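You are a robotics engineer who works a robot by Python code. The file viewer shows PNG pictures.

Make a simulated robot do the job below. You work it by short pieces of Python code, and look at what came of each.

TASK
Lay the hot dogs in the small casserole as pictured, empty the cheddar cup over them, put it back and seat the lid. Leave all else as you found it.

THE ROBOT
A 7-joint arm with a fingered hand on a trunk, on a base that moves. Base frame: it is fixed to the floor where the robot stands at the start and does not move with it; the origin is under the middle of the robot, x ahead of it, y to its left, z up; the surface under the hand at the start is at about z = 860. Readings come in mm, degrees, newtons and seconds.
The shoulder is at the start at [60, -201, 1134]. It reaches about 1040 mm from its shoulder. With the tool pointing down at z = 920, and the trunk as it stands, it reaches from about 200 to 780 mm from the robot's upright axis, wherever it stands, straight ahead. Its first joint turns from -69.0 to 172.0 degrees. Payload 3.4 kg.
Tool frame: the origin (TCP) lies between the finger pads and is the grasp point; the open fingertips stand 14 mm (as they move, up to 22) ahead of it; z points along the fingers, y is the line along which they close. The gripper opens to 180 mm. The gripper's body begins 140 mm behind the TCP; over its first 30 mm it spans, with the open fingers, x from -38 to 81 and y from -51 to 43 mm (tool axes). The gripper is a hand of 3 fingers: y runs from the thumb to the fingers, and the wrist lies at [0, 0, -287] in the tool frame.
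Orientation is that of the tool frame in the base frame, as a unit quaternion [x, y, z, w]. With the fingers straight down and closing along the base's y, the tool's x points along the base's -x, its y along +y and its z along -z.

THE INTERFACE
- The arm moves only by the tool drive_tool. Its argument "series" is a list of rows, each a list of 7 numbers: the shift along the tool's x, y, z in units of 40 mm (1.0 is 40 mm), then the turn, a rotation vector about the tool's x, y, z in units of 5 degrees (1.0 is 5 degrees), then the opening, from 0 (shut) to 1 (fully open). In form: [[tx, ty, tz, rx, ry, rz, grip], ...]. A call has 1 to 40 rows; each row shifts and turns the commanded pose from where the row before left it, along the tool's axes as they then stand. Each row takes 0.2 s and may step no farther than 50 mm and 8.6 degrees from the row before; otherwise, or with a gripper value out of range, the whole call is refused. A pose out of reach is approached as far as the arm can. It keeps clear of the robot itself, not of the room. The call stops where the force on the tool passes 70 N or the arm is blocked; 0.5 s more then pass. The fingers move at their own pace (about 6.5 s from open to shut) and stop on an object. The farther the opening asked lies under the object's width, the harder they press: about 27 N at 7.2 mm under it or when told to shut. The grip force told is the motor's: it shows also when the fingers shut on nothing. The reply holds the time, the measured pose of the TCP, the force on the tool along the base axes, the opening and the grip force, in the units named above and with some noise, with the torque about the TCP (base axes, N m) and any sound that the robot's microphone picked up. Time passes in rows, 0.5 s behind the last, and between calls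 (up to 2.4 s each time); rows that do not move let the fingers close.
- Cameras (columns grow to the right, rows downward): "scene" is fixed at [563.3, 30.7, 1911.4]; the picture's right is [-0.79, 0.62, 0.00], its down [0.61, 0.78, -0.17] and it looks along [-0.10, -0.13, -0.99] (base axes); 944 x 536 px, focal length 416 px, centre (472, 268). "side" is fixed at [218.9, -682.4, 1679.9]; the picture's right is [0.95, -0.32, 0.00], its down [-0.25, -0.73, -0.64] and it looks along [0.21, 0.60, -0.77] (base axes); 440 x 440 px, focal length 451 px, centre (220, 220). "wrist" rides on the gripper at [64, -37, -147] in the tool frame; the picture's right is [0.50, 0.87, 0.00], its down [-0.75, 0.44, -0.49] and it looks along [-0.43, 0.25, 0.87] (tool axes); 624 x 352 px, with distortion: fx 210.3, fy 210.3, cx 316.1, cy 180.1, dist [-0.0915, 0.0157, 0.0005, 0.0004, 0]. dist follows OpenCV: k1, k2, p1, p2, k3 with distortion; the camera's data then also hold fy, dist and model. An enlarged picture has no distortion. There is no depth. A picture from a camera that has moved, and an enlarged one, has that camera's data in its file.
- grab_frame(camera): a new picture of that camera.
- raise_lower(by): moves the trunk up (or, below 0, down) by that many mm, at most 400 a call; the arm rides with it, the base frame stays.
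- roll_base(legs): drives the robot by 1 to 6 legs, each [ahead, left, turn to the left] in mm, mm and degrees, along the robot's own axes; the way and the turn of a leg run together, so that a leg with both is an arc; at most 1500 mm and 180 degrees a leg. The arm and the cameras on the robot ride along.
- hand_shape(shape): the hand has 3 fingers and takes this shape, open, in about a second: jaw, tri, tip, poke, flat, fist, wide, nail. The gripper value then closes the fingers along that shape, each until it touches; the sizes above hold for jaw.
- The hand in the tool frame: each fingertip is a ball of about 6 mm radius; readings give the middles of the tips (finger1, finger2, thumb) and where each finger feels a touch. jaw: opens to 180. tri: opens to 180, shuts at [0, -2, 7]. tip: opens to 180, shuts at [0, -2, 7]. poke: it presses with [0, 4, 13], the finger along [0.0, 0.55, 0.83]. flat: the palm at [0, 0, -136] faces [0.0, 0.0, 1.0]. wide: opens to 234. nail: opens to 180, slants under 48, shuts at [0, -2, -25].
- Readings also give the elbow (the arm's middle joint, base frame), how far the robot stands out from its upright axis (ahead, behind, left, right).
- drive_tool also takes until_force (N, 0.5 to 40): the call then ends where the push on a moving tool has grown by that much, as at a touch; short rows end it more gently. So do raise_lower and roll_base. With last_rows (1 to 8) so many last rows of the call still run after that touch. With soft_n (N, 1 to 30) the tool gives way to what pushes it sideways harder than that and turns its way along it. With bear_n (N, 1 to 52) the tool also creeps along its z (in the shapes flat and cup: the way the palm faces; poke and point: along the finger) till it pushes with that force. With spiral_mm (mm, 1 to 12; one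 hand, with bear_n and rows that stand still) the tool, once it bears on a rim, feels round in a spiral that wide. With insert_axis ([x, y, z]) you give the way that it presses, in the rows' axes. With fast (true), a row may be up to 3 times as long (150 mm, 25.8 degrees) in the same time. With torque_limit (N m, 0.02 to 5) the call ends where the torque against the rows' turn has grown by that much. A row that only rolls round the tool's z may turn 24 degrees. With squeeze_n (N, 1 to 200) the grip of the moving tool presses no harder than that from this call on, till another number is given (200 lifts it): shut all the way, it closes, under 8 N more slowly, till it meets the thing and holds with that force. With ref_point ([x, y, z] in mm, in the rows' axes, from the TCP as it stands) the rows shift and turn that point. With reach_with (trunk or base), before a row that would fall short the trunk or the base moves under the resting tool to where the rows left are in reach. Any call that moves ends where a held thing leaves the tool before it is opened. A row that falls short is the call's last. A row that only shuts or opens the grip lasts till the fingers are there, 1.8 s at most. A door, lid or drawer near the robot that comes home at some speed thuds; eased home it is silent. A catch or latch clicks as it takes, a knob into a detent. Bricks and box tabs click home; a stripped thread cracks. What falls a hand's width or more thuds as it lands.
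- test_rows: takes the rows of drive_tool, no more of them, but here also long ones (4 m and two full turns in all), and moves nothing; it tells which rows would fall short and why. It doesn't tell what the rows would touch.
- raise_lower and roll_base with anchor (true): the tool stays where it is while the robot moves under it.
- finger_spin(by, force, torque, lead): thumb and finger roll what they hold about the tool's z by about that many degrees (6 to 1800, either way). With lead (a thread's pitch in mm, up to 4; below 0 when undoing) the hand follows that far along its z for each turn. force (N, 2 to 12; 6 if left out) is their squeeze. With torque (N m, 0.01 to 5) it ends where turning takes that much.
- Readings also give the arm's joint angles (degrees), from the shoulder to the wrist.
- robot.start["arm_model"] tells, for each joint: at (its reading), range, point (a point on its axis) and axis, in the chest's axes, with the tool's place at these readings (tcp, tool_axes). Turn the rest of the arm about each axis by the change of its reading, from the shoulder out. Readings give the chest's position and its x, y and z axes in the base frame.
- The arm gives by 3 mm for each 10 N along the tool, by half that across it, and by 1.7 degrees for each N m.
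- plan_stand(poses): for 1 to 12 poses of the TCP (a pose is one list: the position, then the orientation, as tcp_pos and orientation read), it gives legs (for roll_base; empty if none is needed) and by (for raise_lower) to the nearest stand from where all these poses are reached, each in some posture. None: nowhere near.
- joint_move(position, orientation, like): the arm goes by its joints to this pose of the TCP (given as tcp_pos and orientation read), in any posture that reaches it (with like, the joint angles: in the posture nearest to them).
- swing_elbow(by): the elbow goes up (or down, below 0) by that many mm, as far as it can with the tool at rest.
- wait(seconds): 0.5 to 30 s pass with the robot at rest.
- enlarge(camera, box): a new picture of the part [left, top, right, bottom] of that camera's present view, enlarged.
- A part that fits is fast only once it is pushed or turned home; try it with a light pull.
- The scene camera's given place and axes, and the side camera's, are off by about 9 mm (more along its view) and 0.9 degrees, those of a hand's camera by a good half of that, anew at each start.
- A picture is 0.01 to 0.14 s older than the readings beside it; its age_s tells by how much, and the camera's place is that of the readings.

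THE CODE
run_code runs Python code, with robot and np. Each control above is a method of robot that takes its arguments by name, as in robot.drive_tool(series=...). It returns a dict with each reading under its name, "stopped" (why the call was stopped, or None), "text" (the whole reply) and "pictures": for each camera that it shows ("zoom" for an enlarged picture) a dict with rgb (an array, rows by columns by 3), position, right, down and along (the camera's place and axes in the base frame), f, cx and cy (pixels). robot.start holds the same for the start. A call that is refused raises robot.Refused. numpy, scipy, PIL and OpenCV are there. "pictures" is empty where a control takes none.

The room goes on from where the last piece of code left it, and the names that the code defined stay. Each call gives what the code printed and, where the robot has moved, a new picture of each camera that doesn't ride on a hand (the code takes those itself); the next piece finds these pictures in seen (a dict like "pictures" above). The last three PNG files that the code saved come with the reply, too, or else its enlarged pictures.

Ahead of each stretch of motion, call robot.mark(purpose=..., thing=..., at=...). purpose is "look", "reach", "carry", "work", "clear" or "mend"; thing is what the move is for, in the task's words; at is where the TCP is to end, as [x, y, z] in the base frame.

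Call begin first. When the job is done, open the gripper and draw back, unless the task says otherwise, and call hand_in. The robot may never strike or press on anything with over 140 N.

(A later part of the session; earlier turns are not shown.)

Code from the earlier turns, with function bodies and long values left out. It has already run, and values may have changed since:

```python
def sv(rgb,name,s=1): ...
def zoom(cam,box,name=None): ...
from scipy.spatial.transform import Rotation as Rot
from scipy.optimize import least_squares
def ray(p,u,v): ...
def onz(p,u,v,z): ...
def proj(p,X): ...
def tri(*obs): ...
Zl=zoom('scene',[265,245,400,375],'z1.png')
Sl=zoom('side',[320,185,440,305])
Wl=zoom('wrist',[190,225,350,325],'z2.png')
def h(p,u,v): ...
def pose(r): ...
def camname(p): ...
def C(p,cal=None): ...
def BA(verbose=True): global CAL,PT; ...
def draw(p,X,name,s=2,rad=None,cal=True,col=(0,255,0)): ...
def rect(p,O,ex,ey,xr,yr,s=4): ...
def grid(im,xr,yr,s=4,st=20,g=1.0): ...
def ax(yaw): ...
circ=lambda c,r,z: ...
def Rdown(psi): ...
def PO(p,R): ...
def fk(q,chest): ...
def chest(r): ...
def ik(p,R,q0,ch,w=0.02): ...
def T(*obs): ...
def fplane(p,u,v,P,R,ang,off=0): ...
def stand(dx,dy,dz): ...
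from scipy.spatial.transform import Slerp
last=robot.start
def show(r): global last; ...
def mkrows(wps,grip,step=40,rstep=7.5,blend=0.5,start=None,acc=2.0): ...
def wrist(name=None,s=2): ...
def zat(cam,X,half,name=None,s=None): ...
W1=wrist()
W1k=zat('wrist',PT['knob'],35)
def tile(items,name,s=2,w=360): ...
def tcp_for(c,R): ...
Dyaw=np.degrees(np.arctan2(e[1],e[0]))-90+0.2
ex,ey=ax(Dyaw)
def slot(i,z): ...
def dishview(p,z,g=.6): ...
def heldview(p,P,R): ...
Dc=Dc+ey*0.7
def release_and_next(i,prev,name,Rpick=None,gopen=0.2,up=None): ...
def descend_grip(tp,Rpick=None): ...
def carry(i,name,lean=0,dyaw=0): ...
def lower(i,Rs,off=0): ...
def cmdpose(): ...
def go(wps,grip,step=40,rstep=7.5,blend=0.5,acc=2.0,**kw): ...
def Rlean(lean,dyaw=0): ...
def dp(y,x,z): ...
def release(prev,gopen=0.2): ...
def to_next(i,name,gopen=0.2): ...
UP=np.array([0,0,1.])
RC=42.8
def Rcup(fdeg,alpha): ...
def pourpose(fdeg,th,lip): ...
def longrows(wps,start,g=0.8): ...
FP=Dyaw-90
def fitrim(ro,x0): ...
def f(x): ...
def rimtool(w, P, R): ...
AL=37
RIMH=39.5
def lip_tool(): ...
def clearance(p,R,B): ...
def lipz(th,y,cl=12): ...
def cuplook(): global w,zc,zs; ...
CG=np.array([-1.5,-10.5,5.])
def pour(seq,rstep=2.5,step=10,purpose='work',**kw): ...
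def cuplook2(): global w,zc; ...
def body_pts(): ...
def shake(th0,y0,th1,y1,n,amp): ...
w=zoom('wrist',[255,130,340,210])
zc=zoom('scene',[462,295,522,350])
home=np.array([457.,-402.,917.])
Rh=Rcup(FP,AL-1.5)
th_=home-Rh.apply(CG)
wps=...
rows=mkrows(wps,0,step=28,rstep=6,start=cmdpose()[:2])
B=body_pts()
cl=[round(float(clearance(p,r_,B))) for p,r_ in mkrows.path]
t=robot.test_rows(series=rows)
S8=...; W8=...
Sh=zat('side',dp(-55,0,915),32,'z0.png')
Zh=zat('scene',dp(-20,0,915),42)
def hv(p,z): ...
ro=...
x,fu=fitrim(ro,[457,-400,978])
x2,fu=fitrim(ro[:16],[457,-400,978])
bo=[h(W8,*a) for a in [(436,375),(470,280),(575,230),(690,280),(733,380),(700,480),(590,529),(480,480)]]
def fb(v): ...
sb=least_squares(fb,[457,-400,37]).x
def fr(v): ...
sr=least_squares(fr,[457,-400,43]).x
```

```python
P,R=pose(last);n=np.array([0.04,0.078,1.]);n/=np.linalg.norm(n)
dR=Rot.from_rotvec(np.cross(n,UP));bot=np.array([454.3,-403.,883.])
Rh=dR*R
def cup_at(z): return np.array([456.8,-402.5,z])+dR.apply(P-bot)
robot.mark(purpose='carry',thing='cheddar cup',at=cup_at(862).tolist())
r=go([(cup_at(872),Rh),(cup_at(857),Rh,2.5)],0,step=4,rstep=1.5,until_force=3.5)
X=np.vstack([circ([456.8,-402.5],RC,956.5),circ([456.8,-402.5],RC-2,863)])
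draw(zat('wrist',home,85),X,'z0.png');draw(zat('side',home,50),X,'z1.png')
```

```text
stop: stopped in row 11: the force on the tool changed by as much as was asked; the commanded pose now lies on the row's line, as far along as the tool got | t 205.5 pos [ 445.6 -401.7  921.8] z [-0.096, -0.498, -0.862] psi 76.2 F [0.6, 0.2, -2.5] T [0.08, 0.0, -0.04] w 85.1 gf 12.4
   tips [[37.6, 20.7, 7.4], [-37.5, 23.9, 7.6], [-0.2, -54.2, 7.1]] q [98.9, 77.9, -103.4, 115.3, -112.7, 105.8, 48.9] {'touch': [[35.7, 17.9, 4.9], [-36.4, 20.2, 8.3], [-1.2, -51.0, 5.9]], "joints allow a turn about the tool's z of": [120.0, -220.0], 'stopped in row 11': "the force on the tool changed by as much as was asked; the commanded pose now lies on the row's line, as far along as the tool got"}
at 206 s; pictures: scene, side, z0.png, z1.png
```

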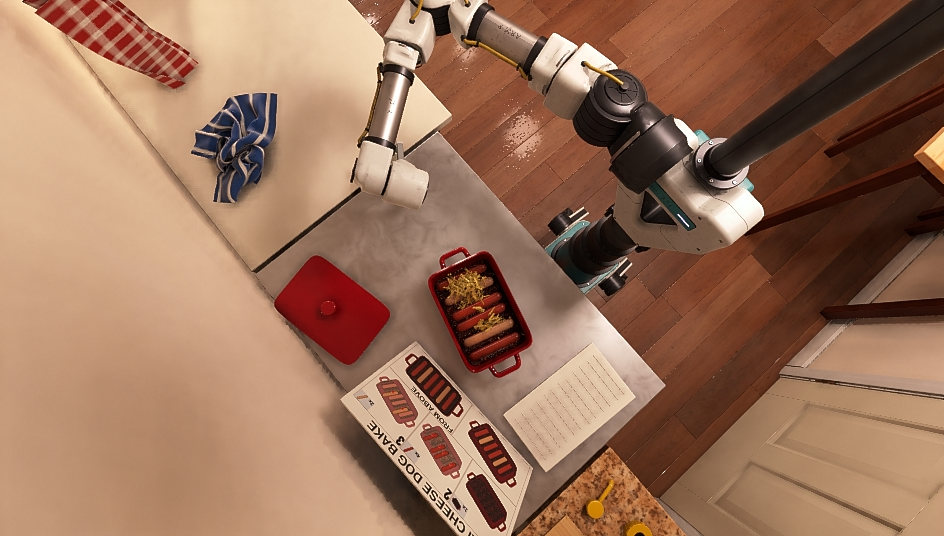

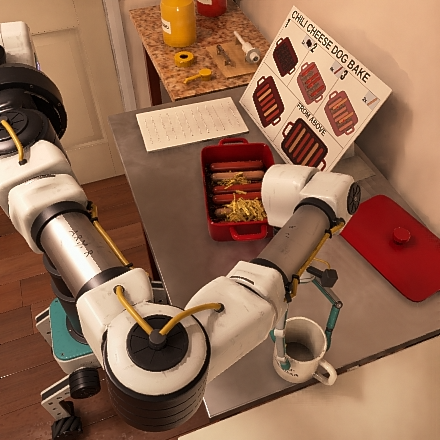

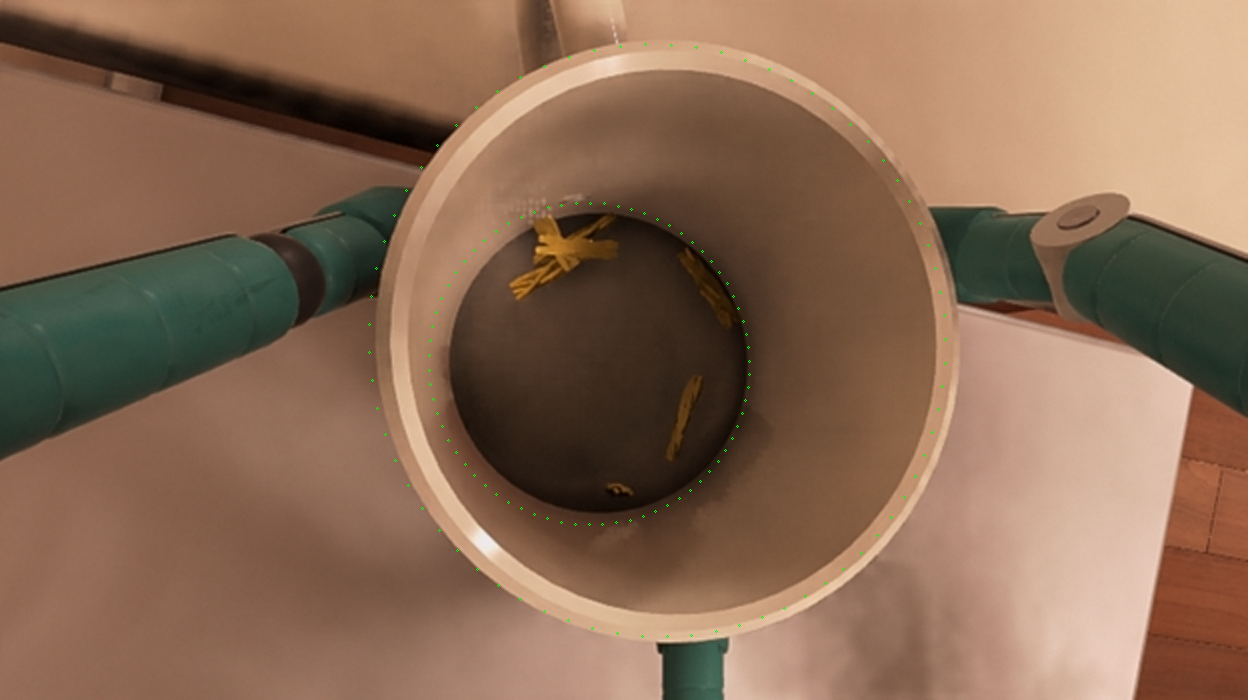

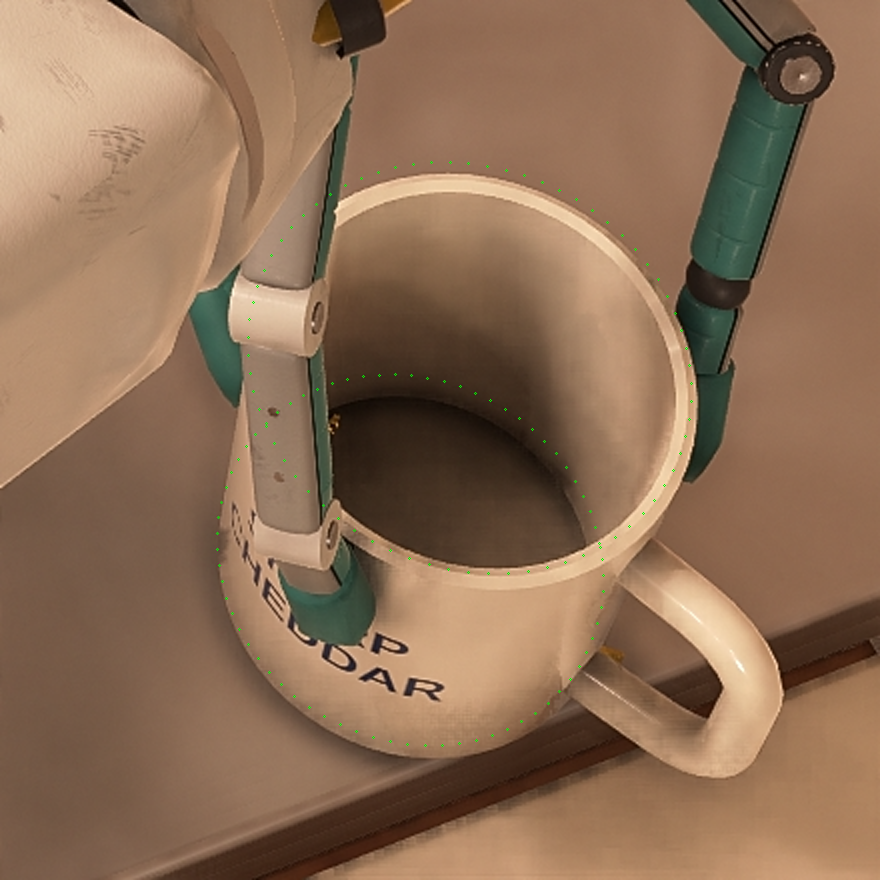

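```python
P,R=pose(last)
robot.mark(purpose='clear',thing='cheddar cup',at=(P+[0,0,95]).tolist())
show(robot.drive_tool(series=[[0,0,0,0,0,0,0.68]]))
K=PT['knob'].copy();print(K)
a=onz(C(Zl),450,62,874);b=onz(C(Zl),680,238,874);Lyaw=np.degrees(np.arctan2(*(b-a)[1::-1]))-90;print(Lyaw)
lx,ly=ax(Lyaw)
def lv(p,z,xr=(-150,150),yr=(-100,100),s=2.2): O=K.copy();O[2]=z;return grid(rect(p,O,ly,lx,xr,yr,s=s),xr,yr,s=s,g=.7)
sv(np.vstack([np.hstack([lv(Zl,874),lv(Sl,874)]),np.hstack([lv(W1,874),lv(Wl,874)])]),'z0.png')
X=np.vstack([circ(K,17.5,902),circ(K,17.5,892),circ(K,11.5,876)])
draw(Wl,X,'z1.png',s=2.5);draw(W1k,X,'z2.png')
```

```text
stop: None | t 207.6 pos [ 446.8 -401.8  921.6] z [-0.095, -0.501, -0.86] psi 76.4 F [0.2, -0.2, 0.1] T [0.05, -0.02, 0.02] w 120.0 gf 0.0
   tips [[58.3, 34.2, 6.6], [-58.4, 33.9, 7.3], [0.6, -68.7, 7.2]] q [98.9, 77.9, -103.5, 115.1, -112.8, 105.8, 48.8] {'mean force': [-0.19, -0.06, -0.12], "joints allow a turn about the tool's z of": [120.0, -220.0]}
[ 785.1 -230.4  902.8]
14.415864664489604
at 208 s; pictures: scene, side, z0.png, z1.png, z2.png
```

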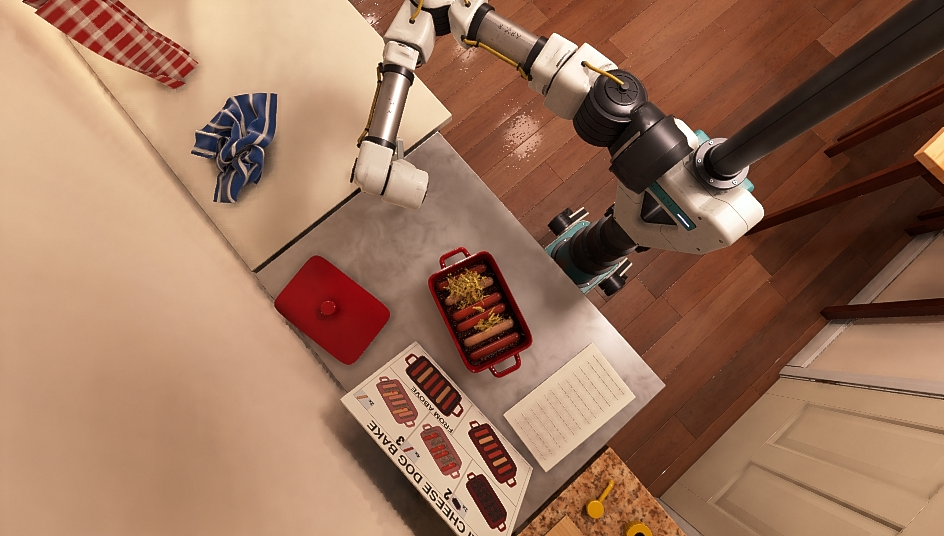

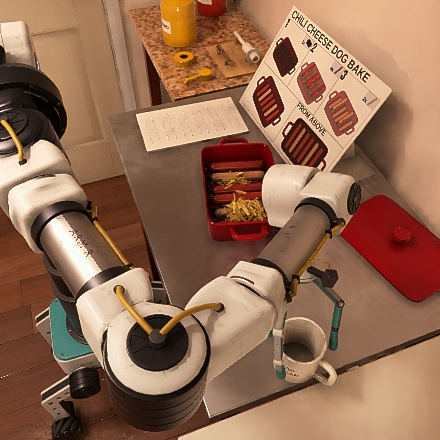

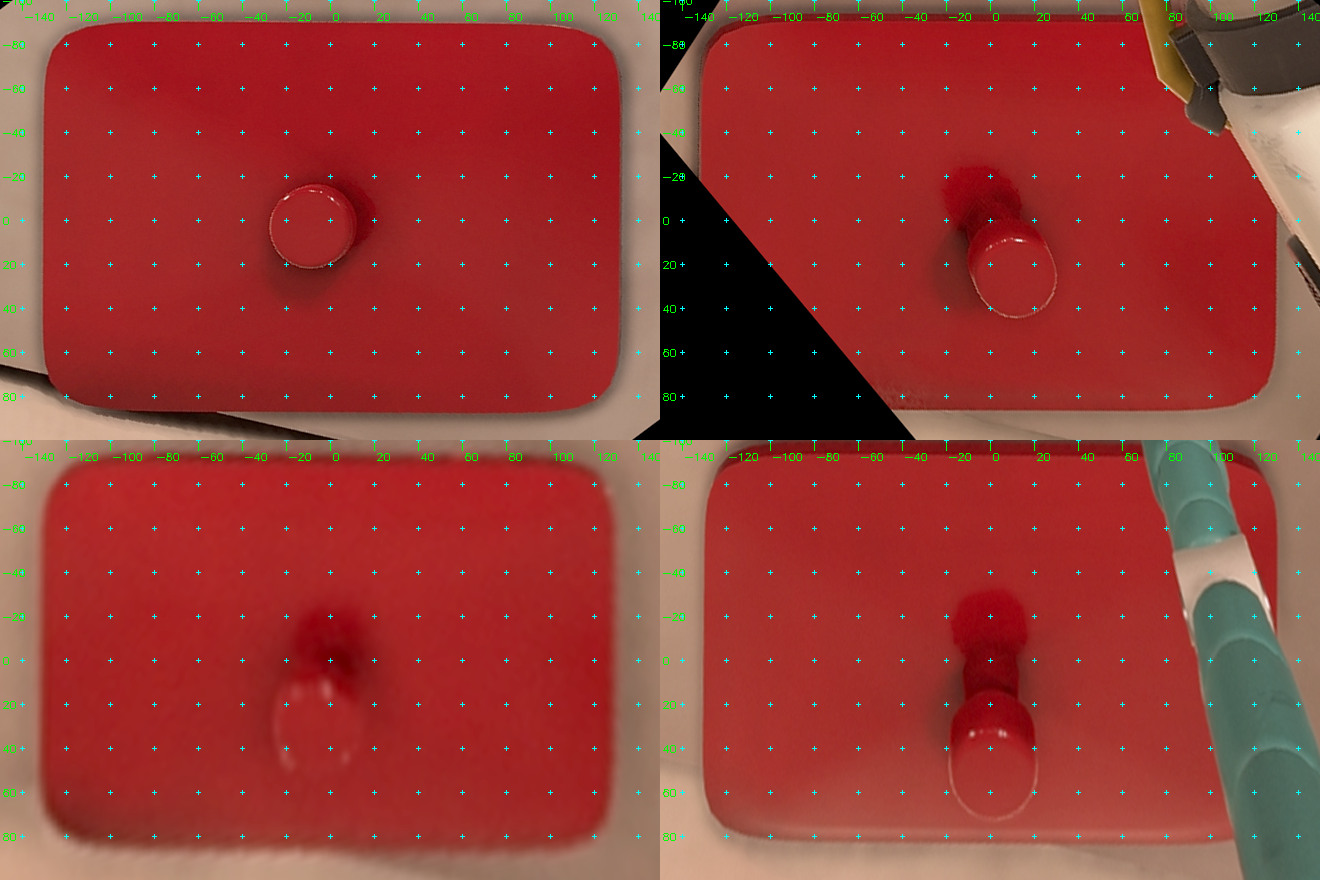

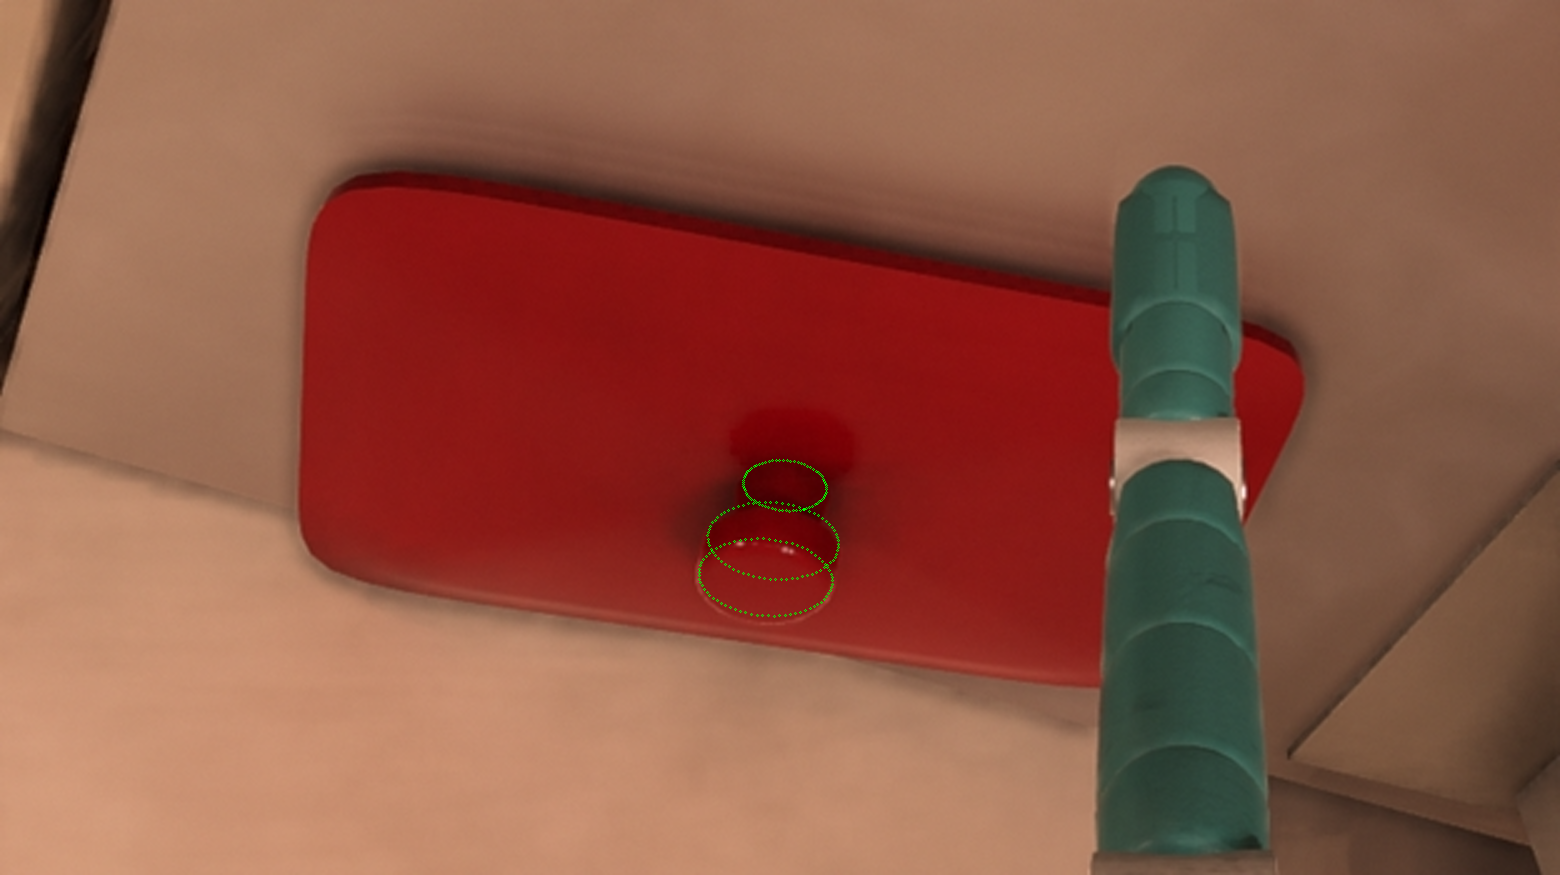

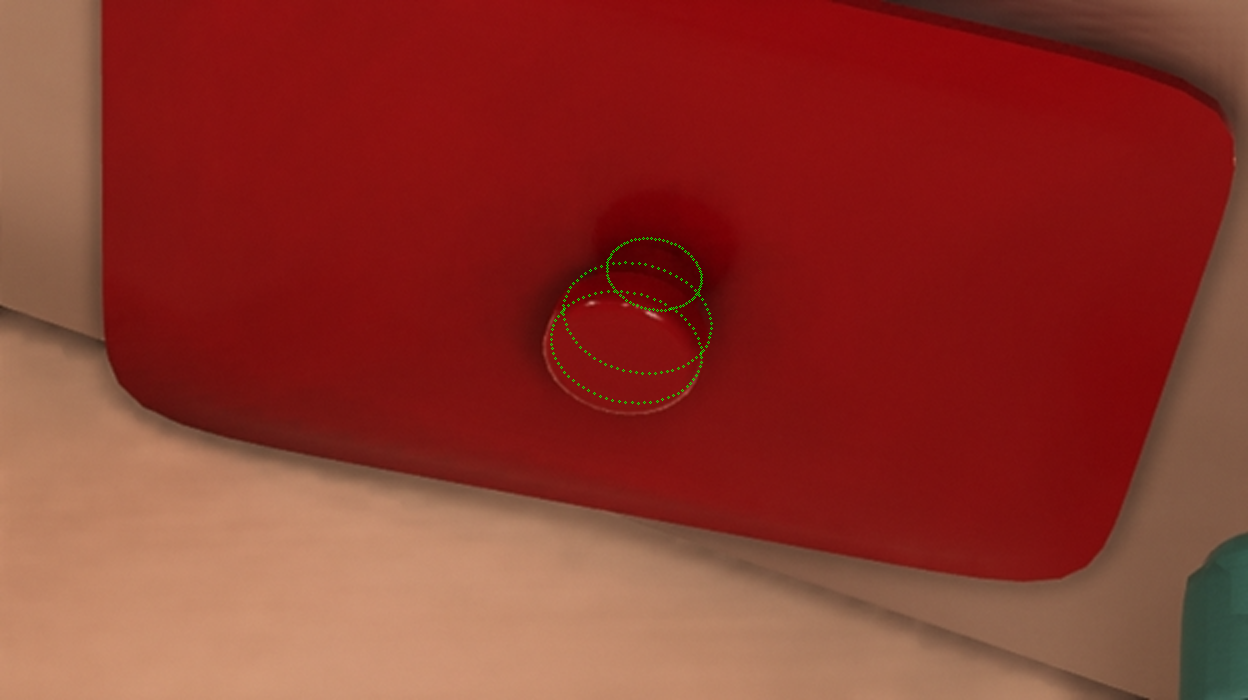

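```python
K=np.array([786.,-230.6,904.]);Rk=Rdown(80)
q,e_=ik(np.array([786,-230.6,900.]),Rk,np.array(last['joint angles']),chest(last));J=fk(q,chest(last))[2];print(q,e_,J[3],J[5])
P,R=pose(last);Rmid=Slerp([0,1],Rot.concatenate([R,Rk]))(0.5)
wps=[(P+[0,0,100],Rmid,20),([K[0]-25,K[1]-12,995],Rk),([K[0],K[1],938],Rk,20)]
rows=mkrows(wps,lambda s:.68 if s<.24 else .31,step=28,rstep=6,start=cmdpose()[:2]);t=robot.test_rows(series=rows);print(len(rows),t['text'])
# clearance of the forearm housing to the wall along the way
q=np.array(last['joint angles']);mx=[]
for p,r_ in mkrows.path[::2]+mkrows.path[-1:]:
    q,e_=ik(p,r_,q,chest(last));J=fk(q,chest(last))[2];fa=J[5]-J[4];u=J[5]-J[3];u/=np.linalg.norm(u);a6=np.cross(u,r_.apply([0,0,1]));a6/=np.linalg.norm(a6)
    mx.append(round(float(J[5][0]+115*abs(a6[0])+50*np.sqrt(1-a6[0]**2))))
print(mx)
if 'every row is in reach' in t['text'] and max(mx)<880:
    robot.mark(purpose='reach',thing='lid',at=[K[0],K[1],894])
    show(robot.drive_tool(series=rows))
    W9=wrist('z0.png');sv(np.hstack([lv(W9,877),lv(W9,903)]),'z1.png')
    X=np.vstack([circ(K,18,903),circ(K,18,893),circ(K,11.5,878)]);W9k=zat('wrist',K,45);draw(W9k,X,'z2.png')
```

```text
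[ 87.2  33.5 -86.5  40.  -93.3  87.1  16.3] 0.03168895016519178 [ 437.1 -303.7 1206.6] [ 785.9 -230.7 1187.3]
23 every row is in reach
fingertips at the last pose, as now bent (base frame): [[743.0, -282.0, 931.0], [763.0, -168.0, 931.0], [853.0, -243.0, 931.0]]
[586, 576, 563, 581, 629, 675, 720, 764, 805, 839, 853, 859, 859]
stop: None | t 212.8 pos [ 786.6 -231.4  940.1] z [-0.002, -0.004, -1.0] psi 79.8 F [0.5, 0.1, 0.4] T [0.04, 0.0, -0.01] w 54.9 gf 0.2
   tips [[29.6, 17.1, 7.0], [-30.5, 17.1, 6.8], [0.1, -34.2, 7.0]] q [93.0, 34.4, -92.4, 42.3, -88.5, 88.9, 18.0] {"joints allow a turn about the tool's z of": [150.0, -180.0]}
at 213 s; pictures: scene, side, z0.png, z1.png, z2.png
```

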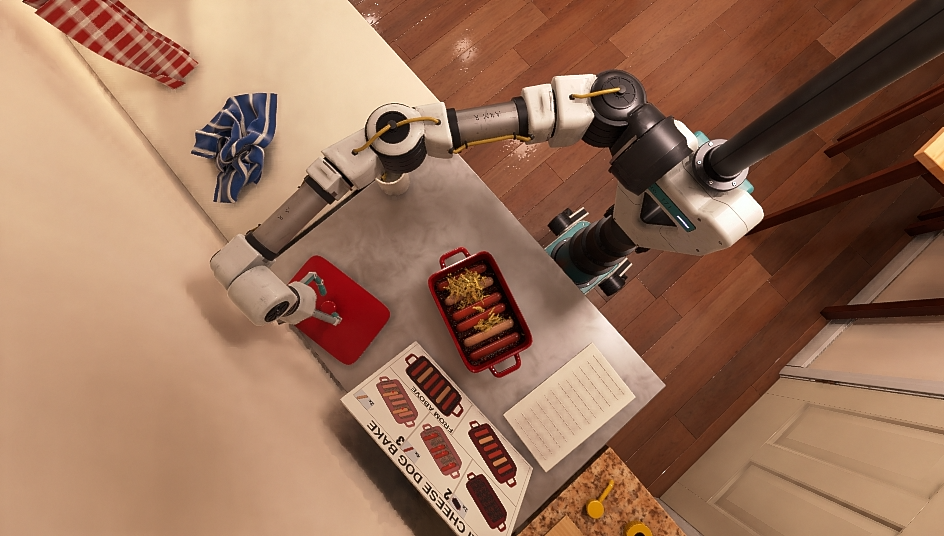

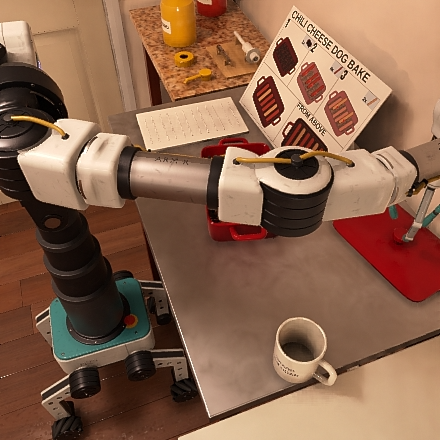

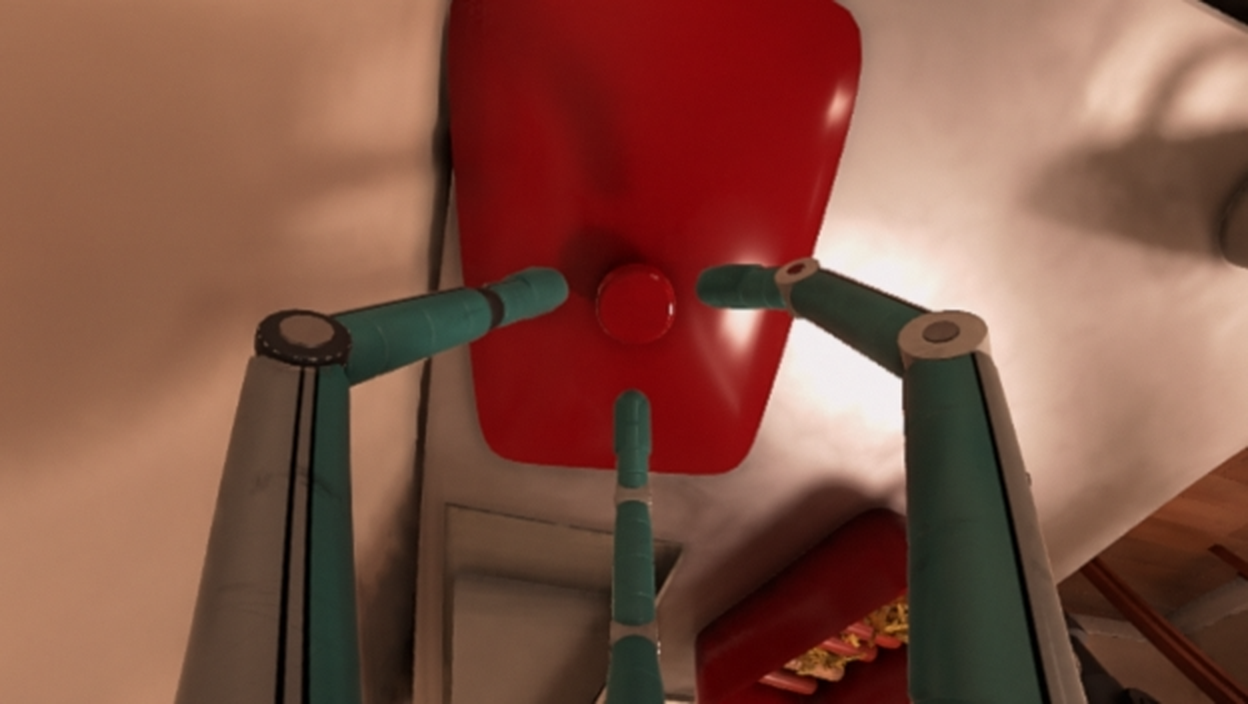

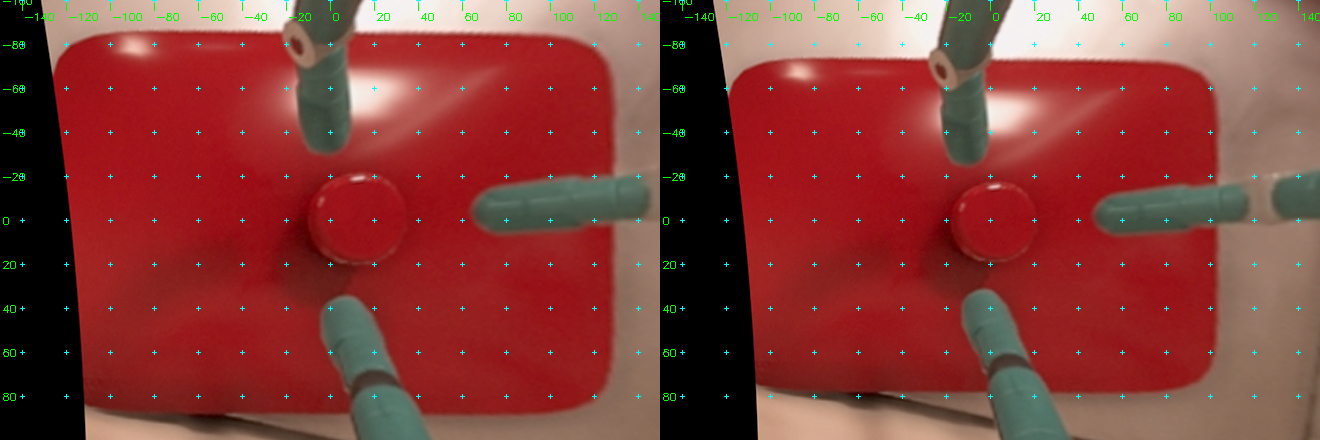

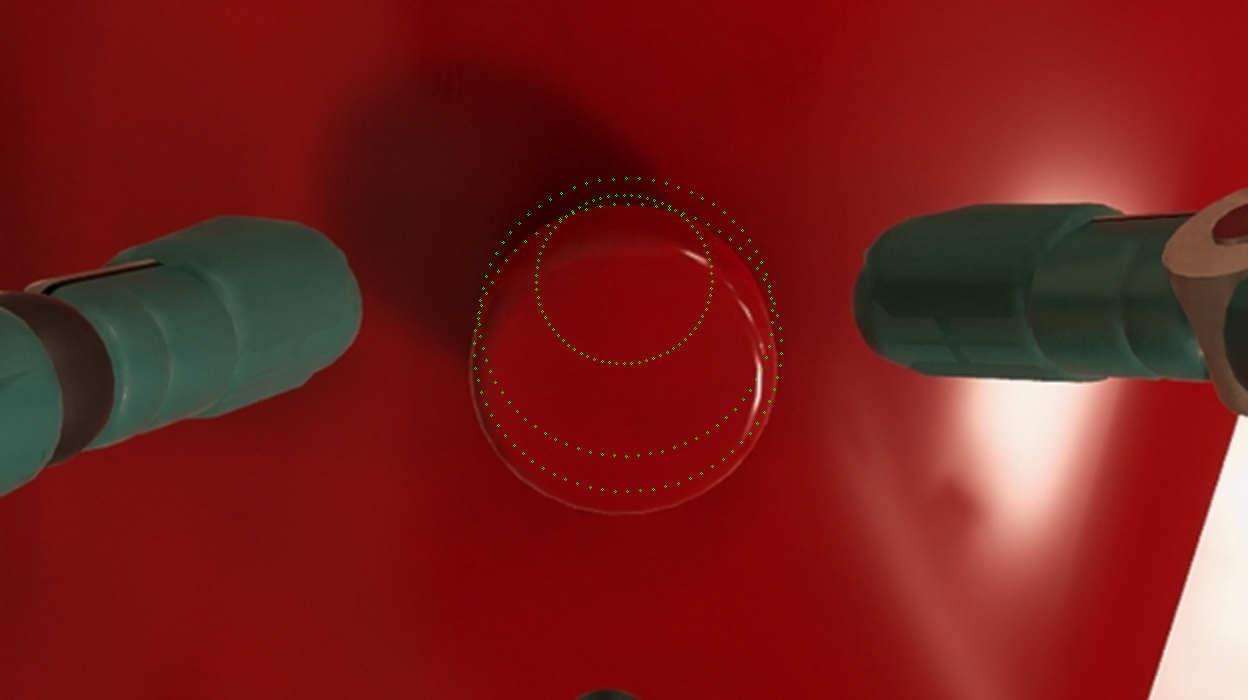

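```python
K=K+ly*1.8+lx*0.7
tk=np.array([K[0],K[1],894.5])
robot.mark(purpose='reach',thing='lid',at=tk.tolist())
r=go([(tk+[0,0,22],Rk),(tk+[0,0,6],Rk),(tk,Rk,3)],0.29,step=7,until_force=3)
if pose(r)[0][2]<900:
    show(robot.drive_tool(series=[[0,0,0,0,0,0,0]],squeeze_n=20))
w=wrist('z0.png');sv(lv(w,876,s=3.5),'z1.png');zat('side',K,32,'z2.png');
```

```text
stop: None | t 215.4 pos [ 786.3 -228.   893.4] z [-0.002, -0.001, -1.0] psi 79.8 F [-1.5, 0.6, 0.0] T [0.0, 0.0, 0.02] w 51.6 gf 0.0
   tips [[27.0, 15.1, 6.8], [-27.2, 16.2, 7.3], [0.0, -32.8, 7.3]] q [89.2, 33.9, -92.6, 41.9, -88.9, 85.1, 18.1] {"joints allow a turn about the tool's z of": [150.0, -180.0]}
stop: None | t 218.0 pos [ 786.4 -227.7  893.6] z [-0.003, -0.003, -1.0] psi 79.8 F [0.5, 0.2, -0.5] T [0.04, 0.07, -0.02] w 23.7 gf 19.6
   tips [[15.5, 9.9, 6.3], [-13.1, 6.5, 6.2], [0.0, -12.6, 4.5]] q [89.3, 33.9, -92.5, 42.0, -88.9, 85.3, 18.2] {'mean force': [0.08, 0.11, -0.25], 'touch': [[15.4, 10.1, 2.1], [-11.9, 8.7, 2.9], [-0.1, -12.0, -2.7]], "joints allow a turn about the tool's z of": [150.0, -180.0]}
at 218 s; pictures: scene, side, z0.png, z1.png, z2.png
```

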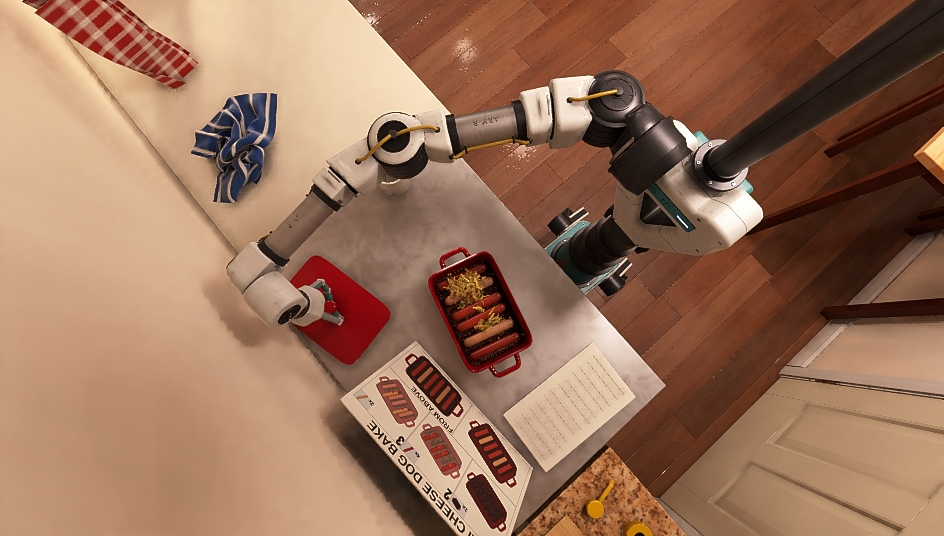

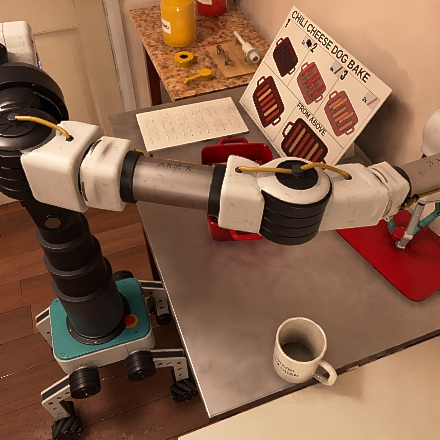

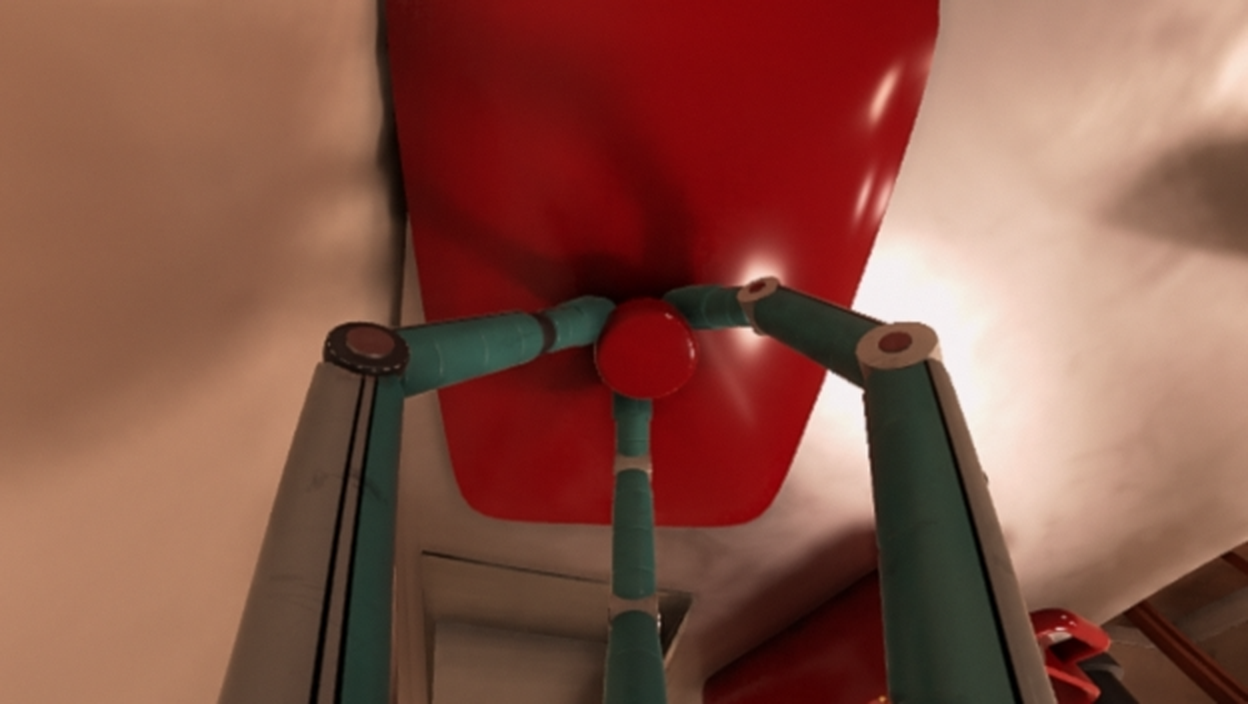

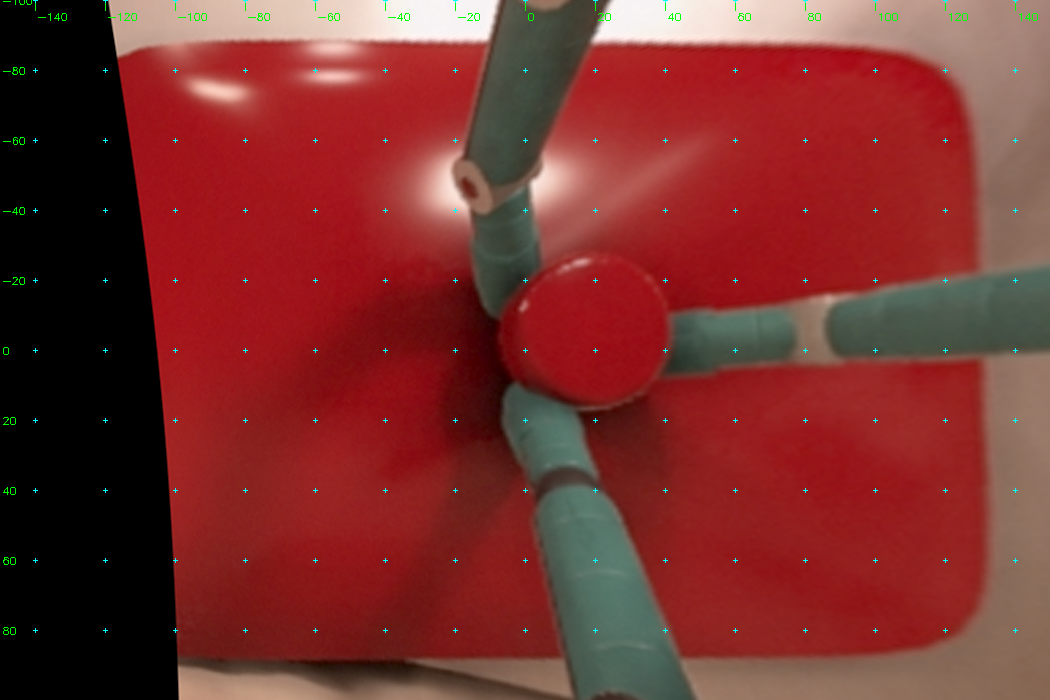

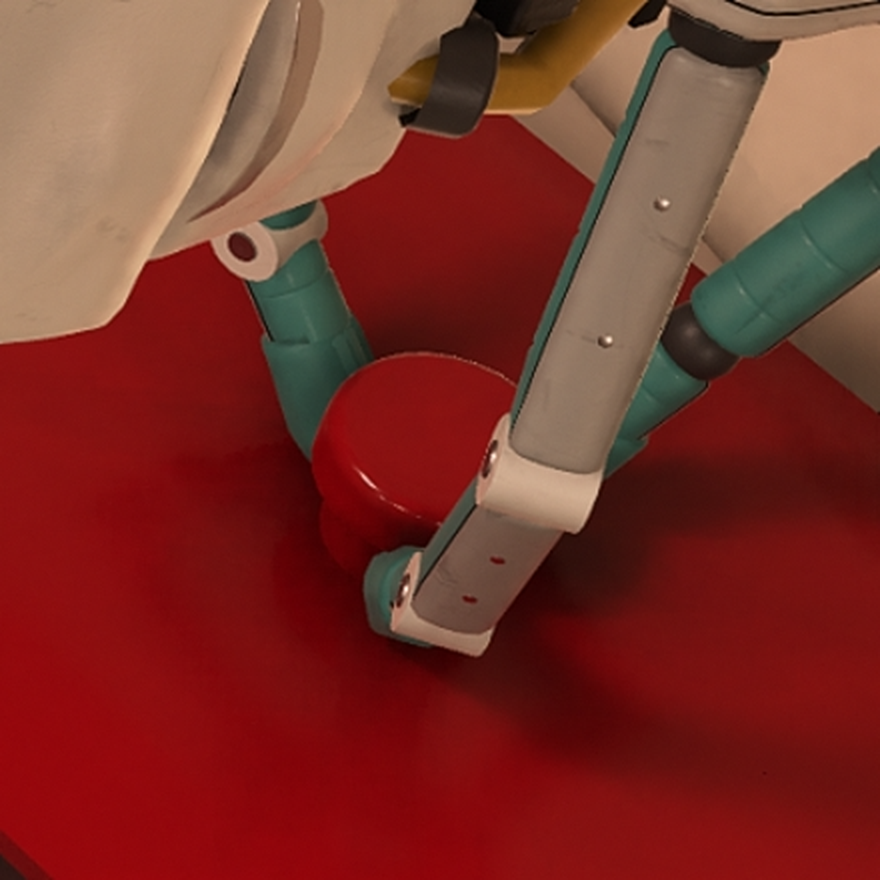

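```python
Lyaw=14.3;lx,ly=ax(Lyaw)
P,R=pose(last);Rl=Rot.from_euler('z',Dyaw-Lyaw,degrees=True)*R
LT=R.inv().apply(np.array([K[0],K[1],875])-P)
def outline(a=130.5,b=88.3,r=24):
    o=[]
    for sx,sy,a0 in[(1,1,0),(-1,1,90),(-1,-1,180),(1,-1,270)]:
        for t_ in np.radians(np.linspace(a0,a0+90,8)): o.append([sx*(b-r)+r*np.cos(t_),sy*(a-r)+r*np.sin(t_)])
    o=np.array(o+o[:1]);s_=np.r_[0,np.cumsum(np.linalg.norm(np.diff(o,axis=0),axis=1))];u=np.arange(0,s_[-1],6)
    return np.stack([np.interp(u,s_,o[:,0]),np.interp(u,s_,o[:,1])],1)
OL=outline();OT=LT+R.inv().apply(OL[:,:1]*lx+OL[:,1:]*ly)
tl=dp(0,0,959)-Rl.apply(LT);sl=Slerp([0,1],Rot.concatenate([R,Rl]))
wps=[(P+[-10,0,25],R,8),([590,-205,1000],sl(0.35)),(tl+[0,0,22],Rl),(tl,Rl,10)]
rows=mkrows(wps,0,step=24,rstep=3,start=cmdpose()[:2])
cardp=np.array([PT['card1']+(PT['card2']-PT['card1'])*a+np.array([151,14,259])*b for a in np.linspace(0,1,40) for b in np.linspace(0,1,30)])
from scipy.spatial import cKDTree
kd=cKDTree(cardp);print([round(float(kd.query(p+r_.apply(OT))[0].min())) for p,r_ in mkrows.path])
Bl=np.c_[OT+[0,0,13],np.zeros(len(OT))];cl=[round(float(clearance(p,r_,Bl))) for p,r_ in mkrows.path];print(cl)
t=robot.test_rows(series=rows);print(len(rows),t['text'])
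def lidlook(z):
    global w,zs,zc
    w=wrist();zc=zat('scene',Dc,85);zs=zat('side',Dc,62)
    sv(np.vstack([dishview(zc,z,.8),dishview(w,z,.8)]),'z0.png');sv(zs['rgb'],'z1.png',2);sv(w['rgb'],'z2.png',2)
if 'every row is in reach' in t['text'] and min(cl[4:])>8 and min(kd.query(p+r_.apply(OT))[0].min() for p,r_ in mkrows.path)>25:
    robot.mark(purpose='carry',thing='lid',at=(tl-[0,0,22]).tolist())
    show(robot.drive_tool(series=rows));lidlook(959)
```

```text
[86, 85, 83, 80, 74, 66, 59, 52, 47, 48, 55, 66, 73, 72, 70, 73, 77, 81, 84, 88, 92, 96, 97, 93, 90, 89]
[2, 7, 15, 23, 32, 41, 50, 30, 10, 10, 19, 28, 34, 36, 36, 36, 36, 36, 36, 36, 36, 36, 32, 24, 16, 14]
26 every row is in reach
fingertips at the last pose, as now bent (base frame): [[482.0, 3.0, 972.0], [502.0, 24.0, 972.0], [509.0, 3.0, 973.0]]
stop: None | t 224.1 pos [499.6   9.7 978.1] z [-0.005, -0.003, -1.0] psi 52.5 F [-0.2, 0.0, -5.5] T [-0.02, 0.01, -0.01] w 22.1 gf 20.1
   tips [[16.0, 11.2, 6.5], [-12.7, 8.2, 5.5], [0.1, -12.0, 6.6]] q [98.6, 38.7, -92.5, 110.7, -84.9, 90.0, 109.4] {'touch': [[16.6, 11.1, 2.6], [-11.6, 10.1, 1.3], [0.3, -12.3, -0.4]], "joints allow a turn about the tool's z of": [60.0, -280.0]}
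at 224 s; pictures: scene, side, z0.png, z1.png, z2.png
```

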